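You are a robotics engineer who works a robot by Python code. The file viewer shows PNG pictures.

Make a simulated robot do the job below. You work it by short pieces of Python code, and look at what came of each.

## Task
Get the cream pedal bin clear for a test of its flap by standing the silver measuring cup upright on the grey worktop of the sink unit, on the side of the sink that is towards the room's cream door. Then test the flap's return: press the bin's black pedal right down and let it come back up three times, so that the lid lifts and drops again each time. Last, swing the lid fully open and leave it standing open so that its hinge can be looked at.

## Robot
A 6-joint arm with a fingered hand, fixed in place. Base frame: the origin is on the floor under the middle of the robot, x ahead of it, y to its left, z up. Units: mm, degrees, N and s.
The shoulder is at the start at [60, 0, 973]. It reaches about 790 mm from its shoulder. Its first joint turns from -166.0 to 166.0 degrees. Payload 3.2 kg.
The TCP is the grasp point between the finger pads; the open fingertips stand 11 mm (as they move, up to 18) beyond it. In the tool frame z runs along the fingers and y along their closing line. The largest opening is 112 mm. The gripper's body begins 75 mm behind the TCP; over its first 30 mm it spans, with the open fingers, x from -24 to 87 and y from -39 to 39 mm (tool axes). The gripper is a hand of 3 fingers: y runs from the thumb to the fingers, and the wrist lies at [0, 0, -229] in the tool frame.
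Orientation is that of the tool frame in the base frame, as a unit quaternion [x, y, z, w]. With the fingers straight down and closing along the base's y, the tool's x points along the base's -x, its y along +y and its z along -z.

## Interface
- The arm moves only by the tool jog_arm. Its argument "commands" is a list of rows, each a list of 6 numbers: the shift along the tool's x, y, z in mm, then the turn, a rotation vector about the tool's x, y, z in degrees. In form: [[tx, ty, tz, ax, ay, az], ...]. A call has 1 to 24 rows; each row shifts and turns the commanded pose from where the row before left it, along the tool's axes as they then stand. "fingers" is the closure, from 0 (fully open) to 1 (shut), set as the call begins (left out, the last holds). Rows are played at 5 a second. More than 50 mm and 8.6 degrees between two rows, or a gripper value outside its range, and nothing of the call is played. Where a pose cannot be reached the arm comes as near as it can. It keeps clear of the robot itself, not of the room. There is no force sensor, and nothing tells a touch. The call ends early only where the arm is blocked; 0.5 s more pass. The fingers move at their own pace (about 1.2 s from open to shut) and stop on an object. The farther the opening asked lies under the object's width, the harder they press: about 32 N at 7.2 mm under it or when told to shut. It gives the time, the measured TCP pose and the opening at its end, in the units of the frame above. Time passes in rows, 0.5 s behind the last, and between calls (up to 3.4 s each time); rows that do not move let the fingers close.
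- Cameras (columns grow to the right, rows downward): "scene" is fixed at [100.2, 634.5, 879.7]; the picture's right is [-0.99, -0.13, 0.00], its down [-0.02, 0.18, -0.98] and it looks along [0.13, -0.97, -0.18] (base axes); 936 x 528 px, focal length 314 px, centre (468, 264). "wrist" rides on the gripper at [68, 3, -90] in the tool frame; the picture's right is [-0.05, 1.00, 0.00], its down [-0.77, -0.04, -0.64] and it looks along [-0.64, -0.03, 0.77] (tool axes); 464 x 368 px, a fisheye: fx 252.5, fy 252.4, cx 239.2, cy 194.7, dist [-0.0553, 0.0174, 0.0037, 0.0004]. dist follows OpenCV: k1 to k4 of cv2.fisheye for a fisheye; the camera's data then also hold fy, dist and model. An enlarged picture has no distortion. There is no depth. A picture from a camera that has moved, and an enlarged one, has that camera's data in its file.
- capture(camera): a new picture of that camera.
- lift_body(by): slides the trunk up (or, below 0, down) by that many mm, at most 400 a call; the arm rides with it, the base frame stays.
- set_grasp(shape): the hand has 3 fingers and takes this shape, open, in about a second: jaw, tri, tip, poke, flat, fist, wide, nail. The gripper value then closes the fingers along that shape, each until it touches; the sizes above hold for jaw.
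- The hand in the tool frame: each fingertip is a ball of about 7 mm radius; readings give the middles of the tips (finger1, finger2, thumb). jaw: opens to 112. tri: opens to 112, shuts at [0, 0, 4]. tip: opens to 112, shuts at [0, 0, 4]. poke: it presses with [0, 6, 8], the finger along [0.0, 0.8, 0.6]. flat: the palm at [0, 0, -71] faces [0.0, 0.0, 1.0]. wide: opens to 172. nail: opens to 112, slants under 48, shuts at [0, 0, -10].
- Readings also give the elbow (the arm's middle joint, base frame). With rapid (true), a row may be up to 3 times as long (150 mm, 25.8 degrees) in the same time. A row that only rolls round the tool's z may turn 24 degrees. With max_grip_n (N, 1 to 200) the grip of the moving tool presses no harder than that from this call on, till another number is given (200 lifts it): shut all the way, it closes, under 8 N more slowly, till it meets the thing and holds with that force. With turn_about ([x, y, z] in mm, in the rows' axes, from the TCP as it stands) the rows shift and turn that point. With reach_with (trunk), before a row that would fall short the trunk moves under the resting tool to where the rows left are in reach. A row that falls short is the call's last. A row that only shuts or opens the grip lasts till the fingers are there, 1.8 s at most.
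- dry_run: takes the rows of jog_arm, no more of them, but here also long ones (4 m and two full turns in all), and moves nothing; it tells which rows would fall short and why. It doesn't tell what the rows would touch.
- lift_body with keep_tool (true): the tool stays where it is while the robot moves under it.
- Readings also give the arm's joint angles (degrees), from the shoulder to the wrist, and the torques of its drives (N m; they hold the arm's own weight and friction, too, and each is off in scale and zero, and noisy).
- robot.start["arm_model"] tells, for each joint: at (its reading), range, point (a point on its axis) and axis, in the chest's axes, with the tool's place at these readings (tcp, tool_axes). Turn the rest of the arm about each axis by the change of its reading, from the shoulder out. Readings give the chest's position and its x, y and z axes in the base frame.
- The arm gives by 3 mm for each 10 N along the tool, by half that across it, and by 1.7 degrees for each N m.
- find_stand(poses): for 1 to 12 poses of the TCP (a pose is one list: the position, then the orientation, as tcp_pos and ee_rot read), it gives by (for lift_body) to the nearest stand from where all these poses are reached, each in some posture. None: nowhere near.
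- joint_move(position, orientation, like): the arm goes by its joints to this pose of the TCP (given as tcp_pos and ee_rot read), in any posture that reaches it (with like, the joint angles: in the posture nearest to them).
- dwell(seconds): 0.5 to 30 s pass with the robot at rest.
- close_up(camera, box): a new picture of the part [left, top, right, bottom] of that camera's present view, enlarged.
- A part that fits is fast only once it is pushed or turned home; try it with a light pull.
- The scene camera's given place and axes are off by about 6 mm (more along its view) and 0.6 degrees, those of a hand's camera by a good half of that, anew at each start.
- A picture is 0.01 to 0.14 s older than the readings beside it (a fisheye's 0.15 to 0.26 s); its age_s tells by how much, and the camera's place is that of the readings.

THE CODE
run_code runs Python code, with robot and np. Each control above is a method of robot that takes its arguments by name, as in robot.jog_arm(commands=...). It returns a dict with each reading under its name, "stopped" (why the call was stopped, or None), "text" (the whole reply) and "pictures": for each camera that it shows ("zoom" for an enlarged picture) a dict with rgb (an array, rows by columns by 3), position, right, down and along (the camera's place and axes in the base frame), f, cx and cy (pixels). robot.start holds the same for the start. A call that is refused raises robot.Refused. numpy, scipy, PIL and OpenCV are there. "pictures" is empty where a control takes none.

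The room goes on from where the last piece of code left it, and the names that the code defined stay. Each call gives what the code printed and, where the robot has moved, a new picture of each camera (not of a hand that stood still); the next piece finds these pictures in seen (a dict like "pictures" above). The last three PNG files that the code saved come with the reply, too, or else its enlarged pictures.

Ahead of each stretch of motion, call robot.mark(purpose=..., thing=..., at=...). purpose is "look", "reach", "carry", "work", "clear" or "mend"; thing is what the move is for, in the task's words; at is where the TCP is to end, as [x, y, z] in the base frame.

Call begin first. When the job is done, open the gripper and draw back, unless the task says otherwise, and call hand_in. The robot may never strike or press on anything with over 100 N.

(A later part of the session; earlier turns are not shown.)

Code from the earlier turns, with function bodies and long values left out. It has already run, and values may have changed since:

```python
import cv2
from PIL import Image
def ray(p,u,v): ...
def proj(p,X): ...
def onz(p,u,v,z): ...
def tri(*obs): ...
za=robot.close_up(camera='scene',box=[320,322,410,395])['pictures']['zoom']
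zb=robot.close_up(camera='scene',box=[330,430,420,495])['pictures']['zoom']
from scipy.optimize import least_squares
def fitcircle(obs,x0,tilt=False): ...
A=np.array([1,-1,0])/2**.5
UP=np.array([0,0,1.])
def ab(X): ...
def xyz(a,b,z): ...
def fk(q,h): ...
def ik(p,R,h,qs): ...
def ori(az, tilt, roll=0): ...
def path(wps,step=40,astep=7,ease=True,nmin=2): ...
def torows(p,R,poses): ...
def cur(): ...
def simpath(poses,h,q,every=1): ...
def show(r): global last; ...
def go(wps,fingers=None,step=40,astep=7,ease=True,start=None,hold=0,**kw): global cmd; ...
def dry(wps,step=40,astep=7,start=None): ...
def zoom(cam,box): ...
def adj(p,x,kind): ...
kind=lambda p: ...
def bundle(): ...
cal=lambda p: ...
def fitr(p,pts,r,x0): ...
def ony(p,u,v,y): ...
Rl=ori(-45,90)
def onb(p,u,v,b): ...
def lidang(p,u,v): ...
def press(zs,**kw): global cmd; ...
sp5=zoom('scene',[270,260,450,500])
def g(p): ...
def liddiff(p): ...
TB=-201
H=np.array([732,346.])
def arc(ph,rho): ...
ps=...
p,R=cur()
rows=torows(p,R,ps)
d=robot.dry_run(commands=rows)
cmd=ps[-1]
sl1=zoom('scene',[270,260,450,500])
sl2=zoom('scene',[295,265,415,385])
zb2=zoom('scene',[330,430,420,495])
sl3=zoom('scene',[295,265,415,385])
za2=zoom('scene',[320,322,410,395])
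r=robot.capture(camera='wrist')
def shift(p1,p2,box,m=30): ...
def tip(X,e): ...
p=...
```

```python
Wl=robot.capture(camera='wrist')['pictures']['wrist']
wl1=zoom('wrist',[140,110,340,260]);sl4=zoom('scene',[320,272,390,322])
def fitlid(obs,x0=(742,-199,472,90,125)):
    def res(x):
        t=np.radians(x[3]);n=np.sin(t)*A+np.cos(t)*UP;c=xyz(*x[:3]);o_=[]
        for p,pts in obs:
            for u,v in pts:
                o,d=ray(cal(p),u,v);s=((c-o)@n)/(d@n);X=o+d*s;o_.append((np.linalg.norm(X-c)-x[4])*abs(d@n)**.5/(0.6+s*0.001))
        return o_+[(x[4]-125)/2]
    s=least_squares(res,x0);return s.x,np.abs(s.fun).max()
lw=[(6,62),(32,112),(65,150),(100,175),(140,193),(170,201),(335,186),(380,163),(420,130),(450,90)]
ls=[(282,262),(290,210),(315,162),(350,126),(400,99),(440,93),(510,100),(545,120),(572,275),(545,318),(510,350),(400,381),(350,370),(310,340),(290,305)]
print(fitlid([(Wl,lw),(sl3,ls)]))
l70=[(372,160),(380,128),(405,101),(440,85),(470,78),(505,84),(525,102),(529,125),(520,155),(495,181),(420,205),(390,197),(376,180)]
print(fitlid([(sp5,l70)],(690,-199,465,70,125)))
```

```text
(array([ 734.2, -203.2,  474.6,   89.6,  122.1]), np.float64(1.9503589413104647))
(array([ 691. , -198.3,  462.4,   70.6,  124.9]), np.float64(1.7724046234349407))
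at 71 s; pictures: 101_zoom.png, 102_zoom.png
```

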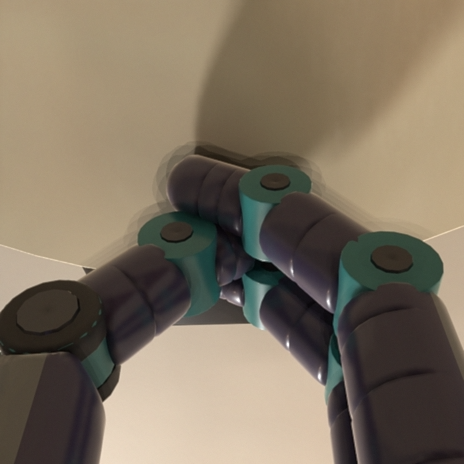

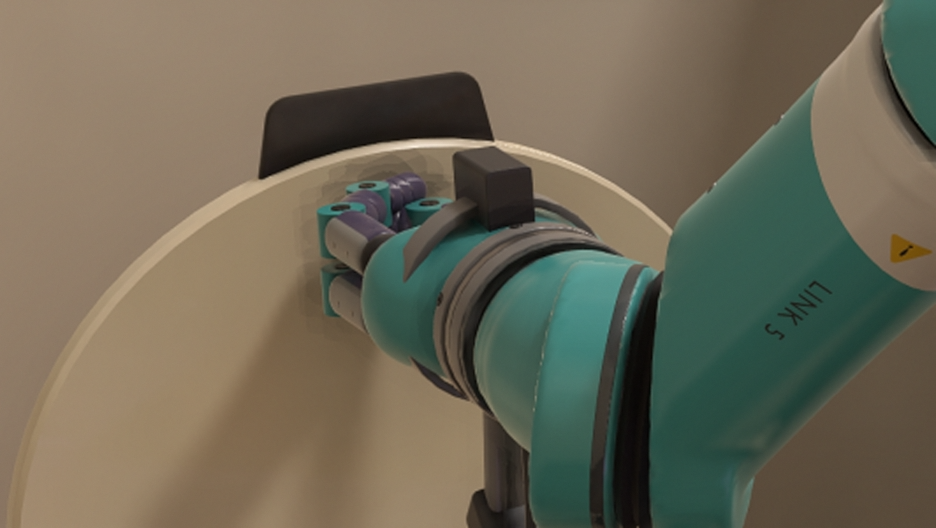

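```python
base_ref=zb2;lid_ref=sl3
P0=cmd[0].copy()
def push(ds,dz=None):
    global cmd
    ps=[(P0+d*A+UP*(0 if dz is None else dz[i]),Rl) for i,d in enumerate(ds)]
    r=robot.jog_arm(commands=torows(*cmd,ps));show(r);cmd=ps[-1];print(ab(r['tcp_pos']),ab(ps[-1][0]))
def check():
    b=zoom('scene',[330,430,420,495]);l=zoom('scene',[295,265,415,385])
    print('pedal',shift(base_ref,b,(435,232,700,440)),'foot left',shift(base_ref,b,(110,190,200,350)),'hinge',shift(lid_ref,l,(405,380,505,435),20),'tab',shift(lid_ref,l,(375,55,485,90),30),'lid left',shift(lid_ref,l,(268,150,330,340),30))
    return b,l
robot.mark(purpose='work',thing="bin's lid",at=(P0+12*A).round().tolist())
push([4,8,12]);b1,l1=check()
```

```text
{'clock': 71.9, 'stopped': None, 'tcp_pos': [661.8, -378.2, 574.0], 'ee_rot': [0.271, 0.651, -0.272, 0.654], 'finger_gap': 0.0, 'joint angles': [26.1, 54.6, 0.0, 71.9, 42.4, -47.6, -101.2], 'joint torques': [-0.07, -20.03, -1.42, -4.09, -0.22, -0.53, 0.07], 'chest position': [-0.0, 0.7, 557.1]}
[ 735.4 -200.5  574. ] [ 734.8 -203.   572.2]
pedal (0, 0, 1.0) foot left (0, 0, 1.0) hinge (0, 0, 1.0) tab (-5, -3, 0.99) lid left (-3, -4, 0.91)
at 72 s; pictures: scene, wrist, 104_zoom.png, 105_zoom.png
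```

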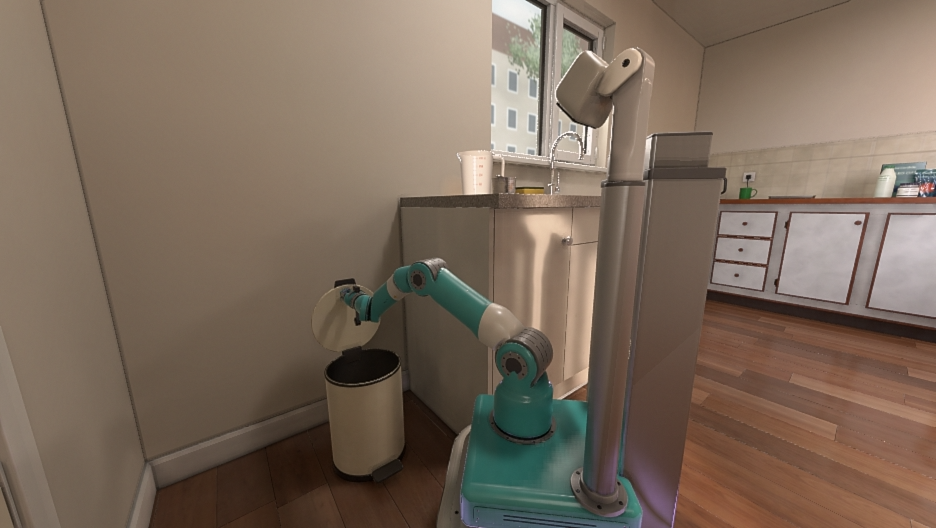

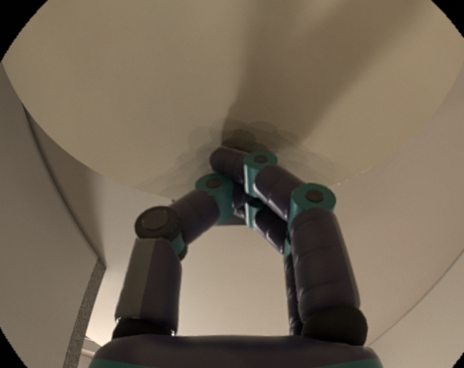

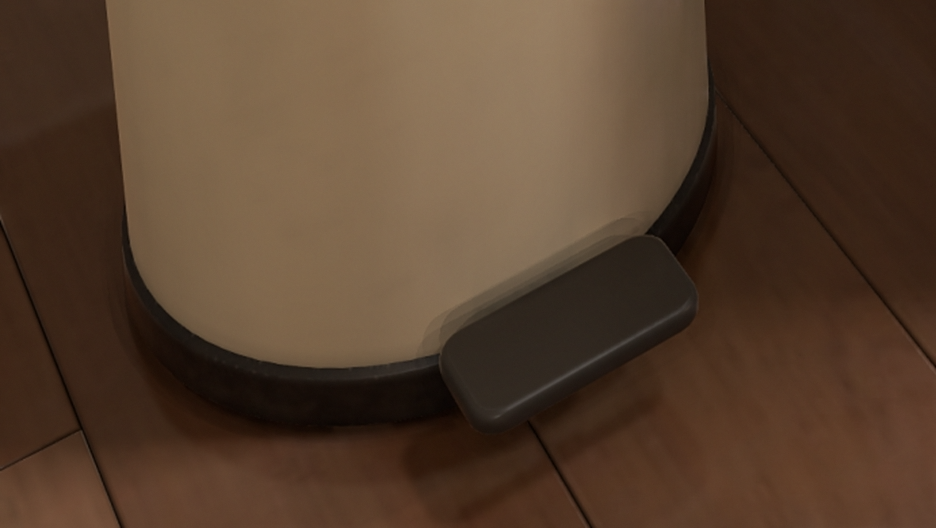

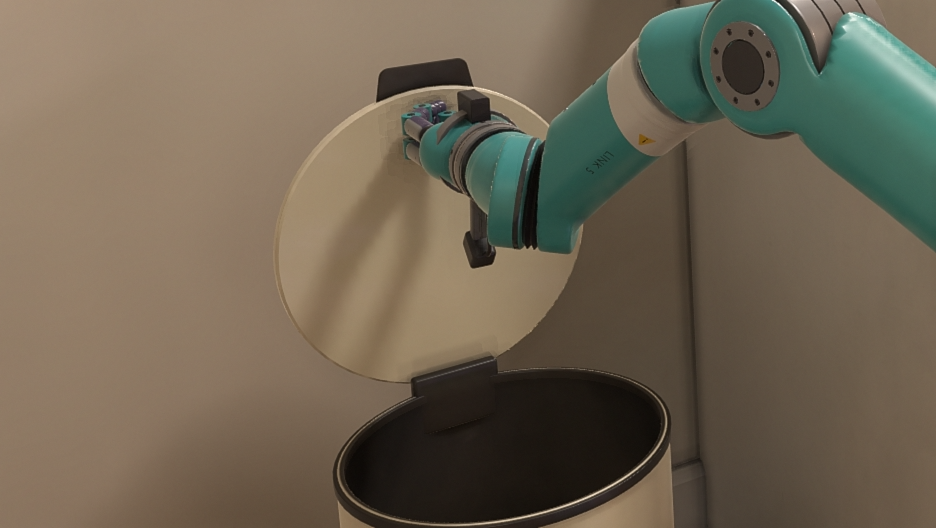

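```python
b,l=check()
s=shift(l1,l,(370,52,480,88),30);print('lid moved by itself',s)
if abs(s[0])<=1:
    robot.mark(purpose='work',thing="bin's lid",at=(P0+32*A).round().tolist())
    push([17,23,28,32],[0,-.5,-1,-1.5]);b1,l1=check()
```

```text
pedal (0, 0, 1.0) foot left (0, 0, 1.0) hinge (0, 0, 1.0) tab (-9, -4, 0.96) lid left (-4, -7, 0.91)
lid moved by itself (-4, -2, 0.97)
at 74 s; pictures: 107_zoom.png, 108_zoom.png
```

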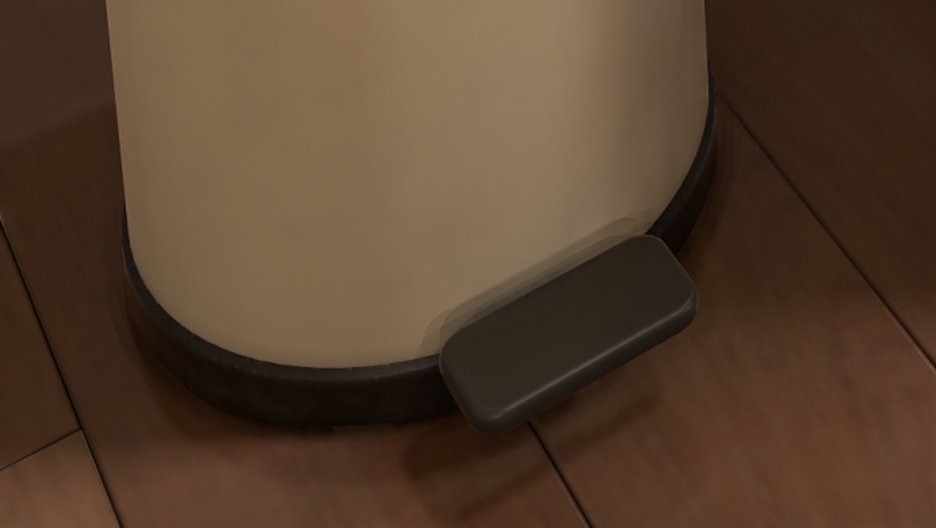

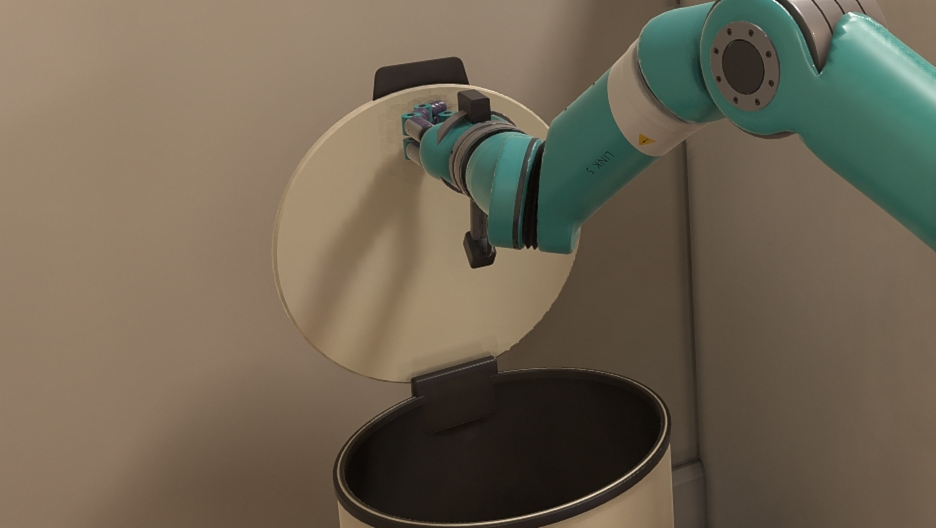

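```python
prev=None;hist=[]
for i in range(4):
    l=zoom('scene',[295,265,415,385])
    a=g(l)[30:110,300:520]<55;ys,xs=np.nonzero(a[:, :])
    s=shift(lid_ref,l,(375,55,485,90),45);hist.append(s);print(s)
    if len(hist)>1 and hist[-1][:2]==hist[-2][:2]: break
    last=robot.dwell(seconds=2)
Wl=robot.capture(camera='wrist')['pictures']['wrist'];Image.fromarray(cv2.resize(Wl['rgb'],None,fx=2,fy=2)).save('w.png');Image.fromarray(l['rgb']).save('l.png')
```

```text
(-9, -4, 0.96)
(-9, -4, 0.96)
at 78 s; pictures: scene, wrist, w.png, l.png
```

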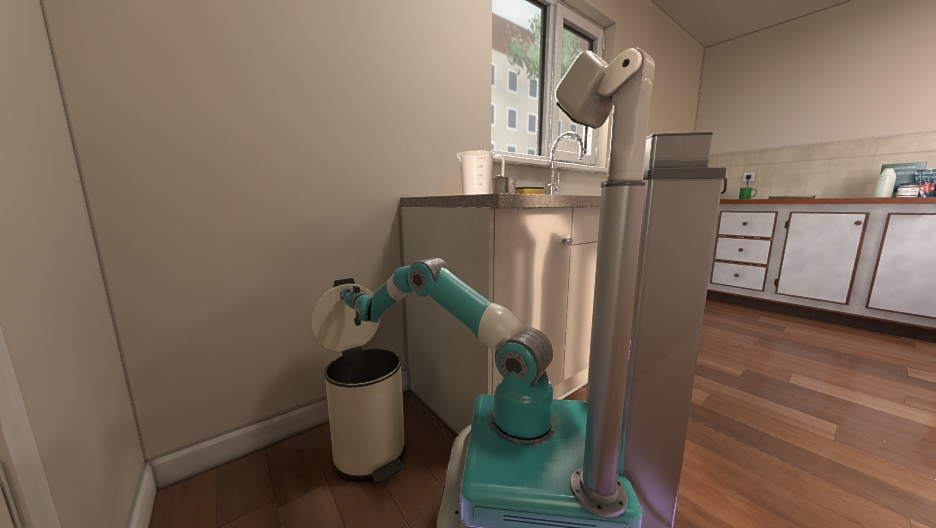

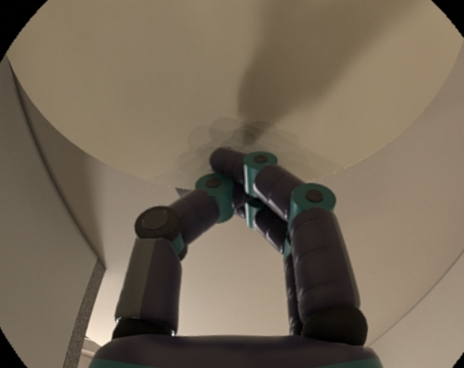

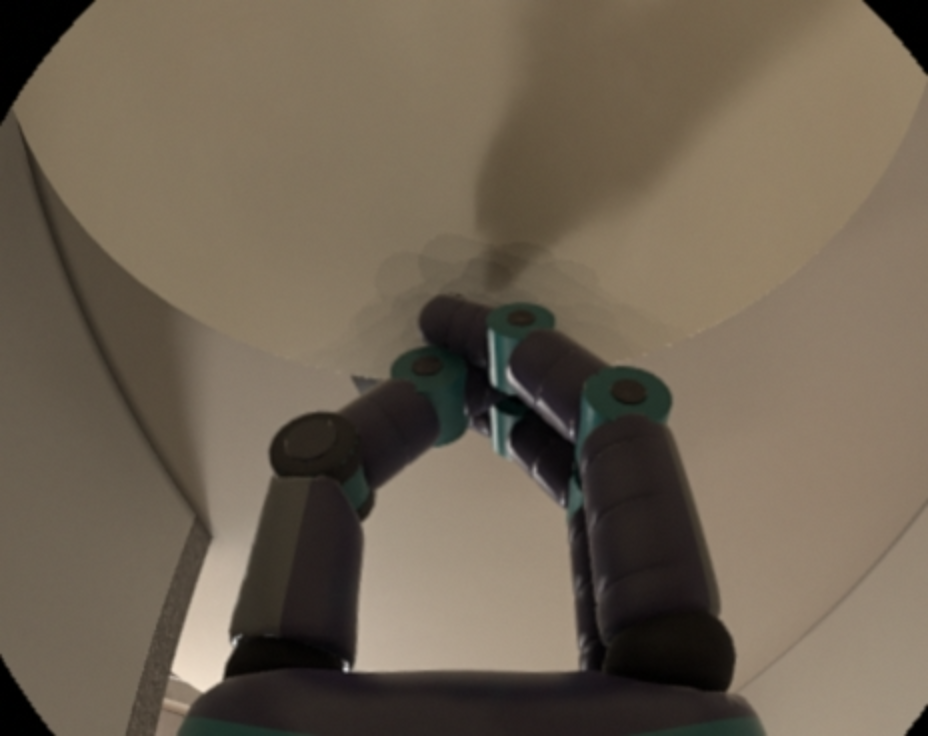

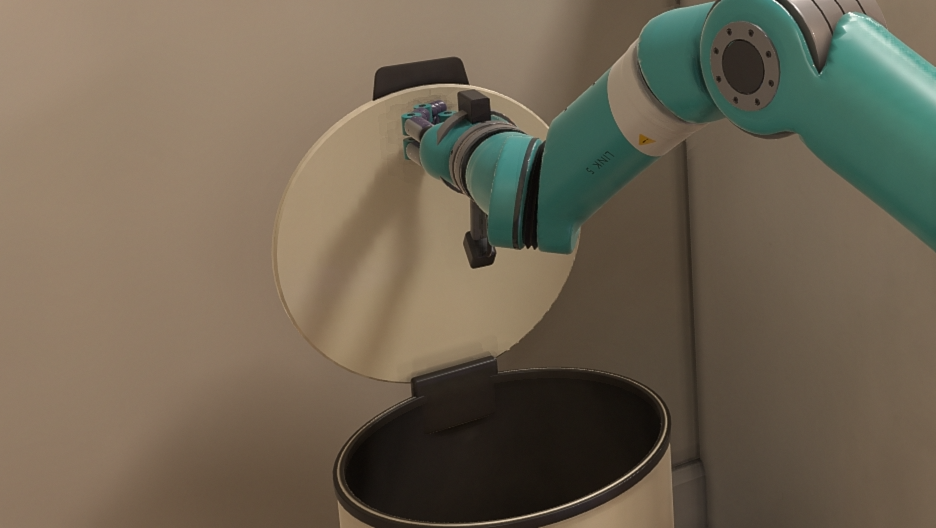

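```python
lw2=[(9,57),(30,103),(60,138),(100,165),(140,181),(175,188),(320,178),(360,160),(400,132),(435,95)]
print(fitlid([(Wl,lw2)],(745,-203,474,94,122)))
l_rest=l
robot.mark(purpose='work',thing="bin's lid",at=(P0+29*A).round().tolist())
push([18,23,26,29],[0,-.5,-.8,-1]);b1,l1=check();print('vs rest',shift(l_rest,l1,(366,50,476,86),30))
```

```text
(array([ 757.4, -201.4,  453.1,   78. ,  125. ]), np.float64(0.7201735394346886))
{'clock': 79.3, 'stopped': None, 'tcp_pos': [673.3, -389.1, 573.6], 'ee_rot': [0.271, 0.652, -0.273, 0.654], 'finger_gap': 0.0, 'joint angles': [26.7, 57.8, 0.0, 65.2, 42.8, -43.6, -104.7], 'joint torques': [0.53, -19.93, -1.38, -5.49, -0.11, -0.54, 0.0], 'chest position': [-0.2, 0.8, 557.1]}
[ 751.2 -201.   573.6] [ 751.8 -203.   571.2]
pedal (-19, 2, 0.81) foot left (-9, -1, 0.99) hinge (-1, -3, 0.98) tab (-10, -6, 0.98) lid left (-5, -10, 0.89)
vs rest (0, -1, 0.97)
at 79 s; pictures: scene, wrist, 115_zoom.png, 116_zoom.png
```

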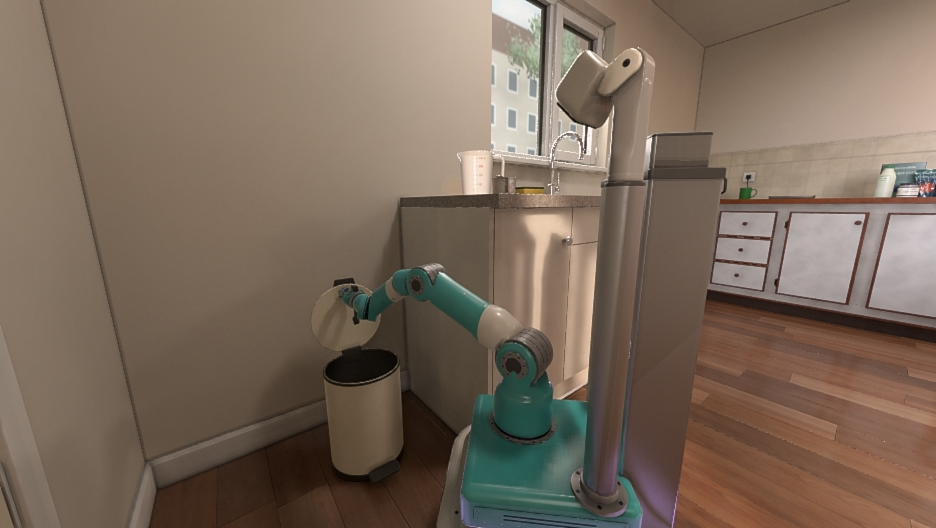

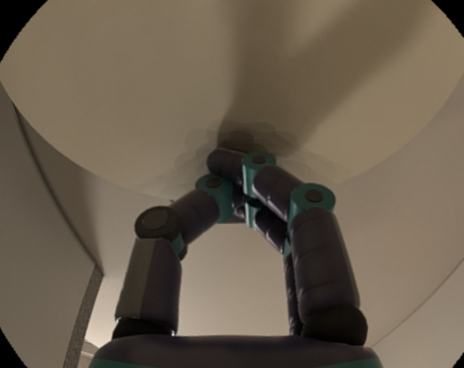

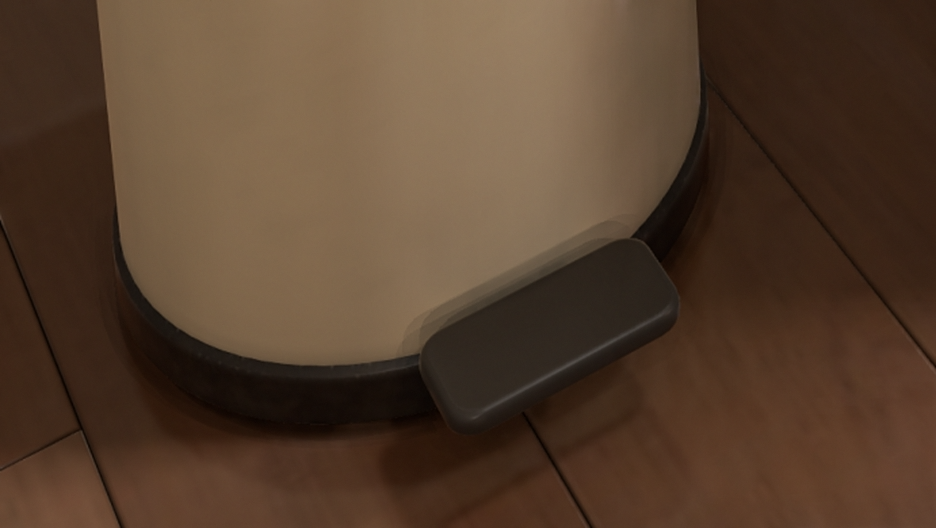

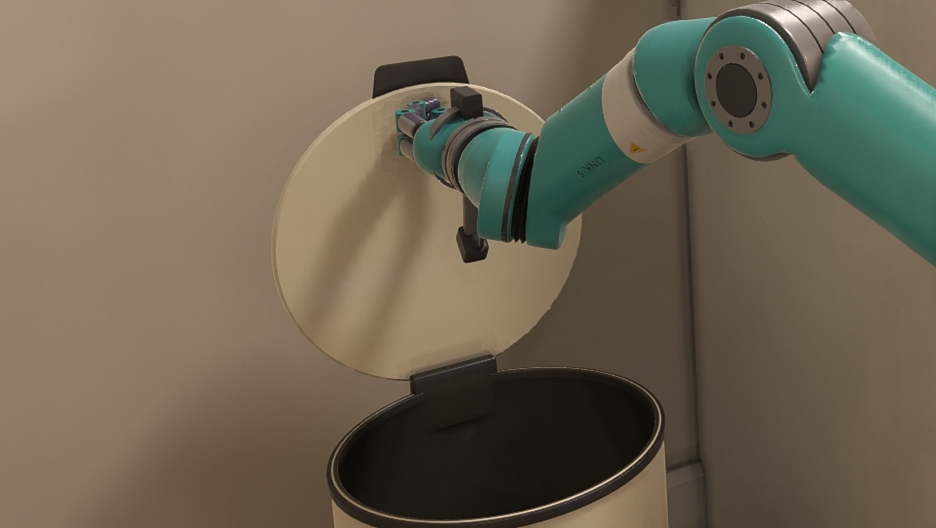

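```python
END=xyz(470,-203,640)
robot.mark(purpose='clear',thing="bin's lid",at=END.round().tolist())
push([26,22,16,6,-8],[-1,-1,-1,0,2])
r=go([(END,ori(-45,80))],fingers=0,step=40)
b2,l2=check();print('vs rest',shift(l_rest,l2,(366,50,476,86),30))
sc=zoom('scene',[450,135,570,215])
```

```text
{'clock': 80.8, 'stopped': None, 'tcp_pos': [648.9, -363.1, 576.5], 'ee_rot': [0.271, 0.652, -0.272, 0.655], 'finger_gap': 0.0, 'joint angles': [25.2, 50.9, 0.0, 79.1, 42.8, -51.6, -98.3], 'joint torques': [-0.17, -18.7, -1.46, -4.44, -0.07, -0.48, 0.01], 'chest position': [-0.0, 0.7, 557.1]}
[ 715.6 -202.1  576.5] [ 714.8 -203.   574.2]
{'clock': 83.1, 'stopped': None, 'tcp_pos': [475.3, -188.8, 639.8], 'ee_rot': [0.293, 0.707, -0.243, 0.596], 'finger_gap': 112.1, 'joint angles': [7.1, 4.2, 0.0, 133.3, 67.9, -57.4, -107.4], 'joint torques': [0.37, -8.03, -1.47, -3.87, -0.24, -0.41, 0.03], 'chest position': [-0.0, 0.7, 557.1]}
9 rows; err [-0.6 -0.  -0.2] 0.43 deg
pedal (-30, 12, 0.71) foot left (-14, 4, 0.99) hinge (-1, -1, 0.98) tab (-9, -5, 0.99) lid left (-5, -8, 0.84)
vs rest (1, -1, 0.97)
at 83 s; pictures: scene, wrist, 120_zoom.png, 121_zoom.png, 122_zoom.png
```

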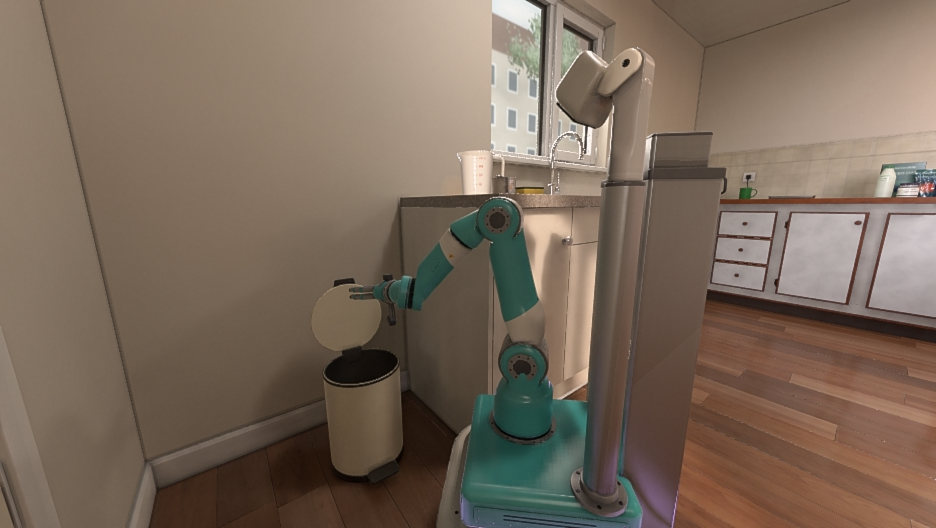

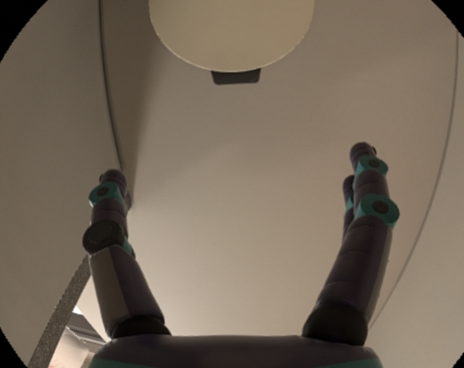

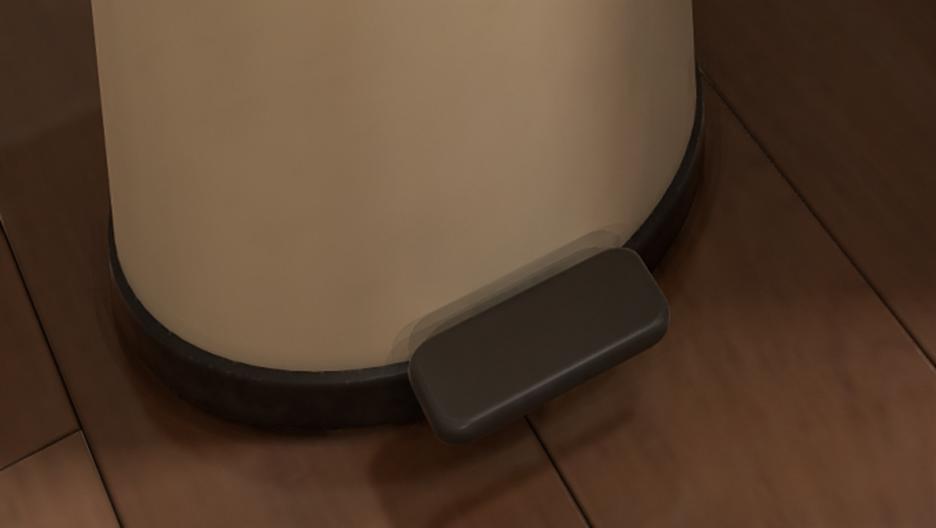

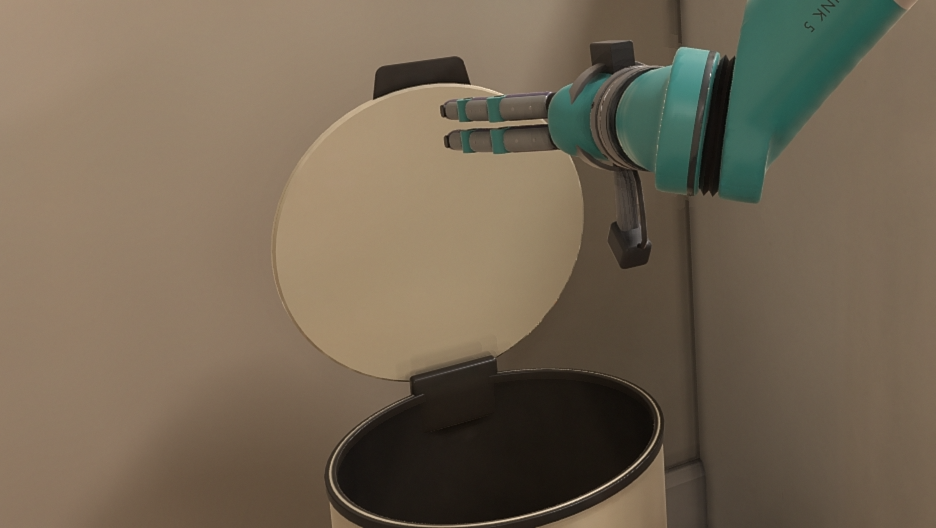

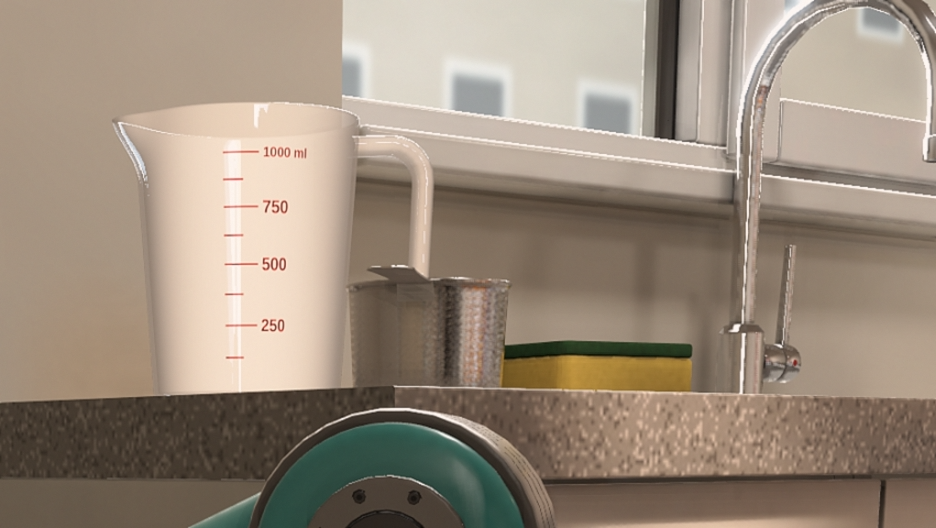

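```python
b3,l3=check();print('lid since last',shift(l2,l3,(366,50,476,86),30))
pa0,pb0=onz(cal(zb),489,440,44),onz(cal(zb),701,318,44)
pa1,pb1=onz(cal(b3),452,432,44),onz(cal(b3),666,310,44)
ang=lambda v:np.degrees(np.arctan2(v[1],v[0]))
f0=fitcircle([(cal(zb),[(137,280),(170,335),(240,372),(330,385),(420,378),(690,212),(716,140)])],[570,-286,26,123])
def footc(p,pts):
    X=np.array([onz(cal(p),u,v,26)[:2] for u,v in pts]);return least_squares(lambda c:np.linalg.norm(X-c,axis=1)-123.5,[570,-286]).x
c0=footc(zb,[(137,280),(170,335),(240,372),(330,385),(420,378),(690,212),(716,140)]);c1=footc(b3,[(117,267),(150,322),(220,359),(310,372),(400,365),(667,200),(693,128)])
print('bin shift',c1-c0,'turn',ang(((pa1+pb1)/2)[:2]-c1)-ang(((pa0+pb0)/2)[:2]-c0))
print(fitlid([(l3,[(276,262),(283,205),(310,157),(345,121),(395,95),(440,87),(500,95),(583,215),(572,275),(545,318),(510,349),(400,379),(350,367),(308,338),(286,303)])],(750,-203,470,95,125)))
```

```text
pedal (-30, 12, 0.71) foot left (-14, 4, 0.99) hinge (-1, -1, 0.98) tab (-9, -5, 0.99) lid left (-5, -8, 0.84)
lid since last (0, 0, 1.0)
bin shift [11.8 -4.8] turn -1.4761618139173152
(array([ 759.4, -196.1,  468.5,   94.4,  125. ]), np.float64(1.042786241998554))
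at 83 s; pictures: 124_zoom.png, 125_zoom.png
```

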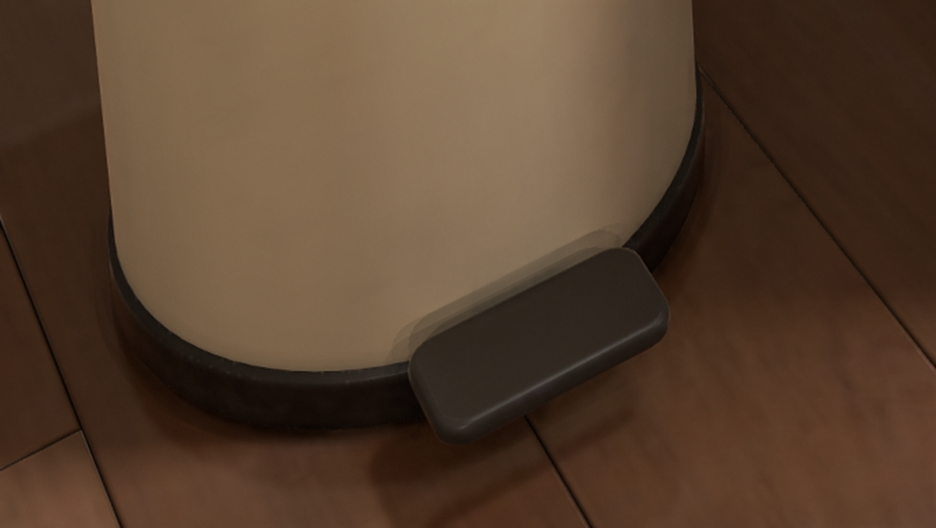

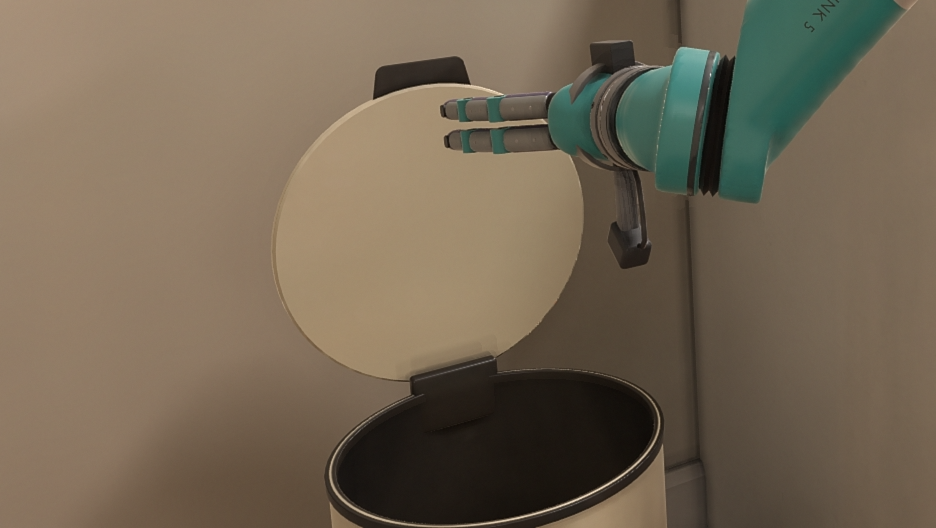

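Request:
hand_in()

```text
Handed in.
```

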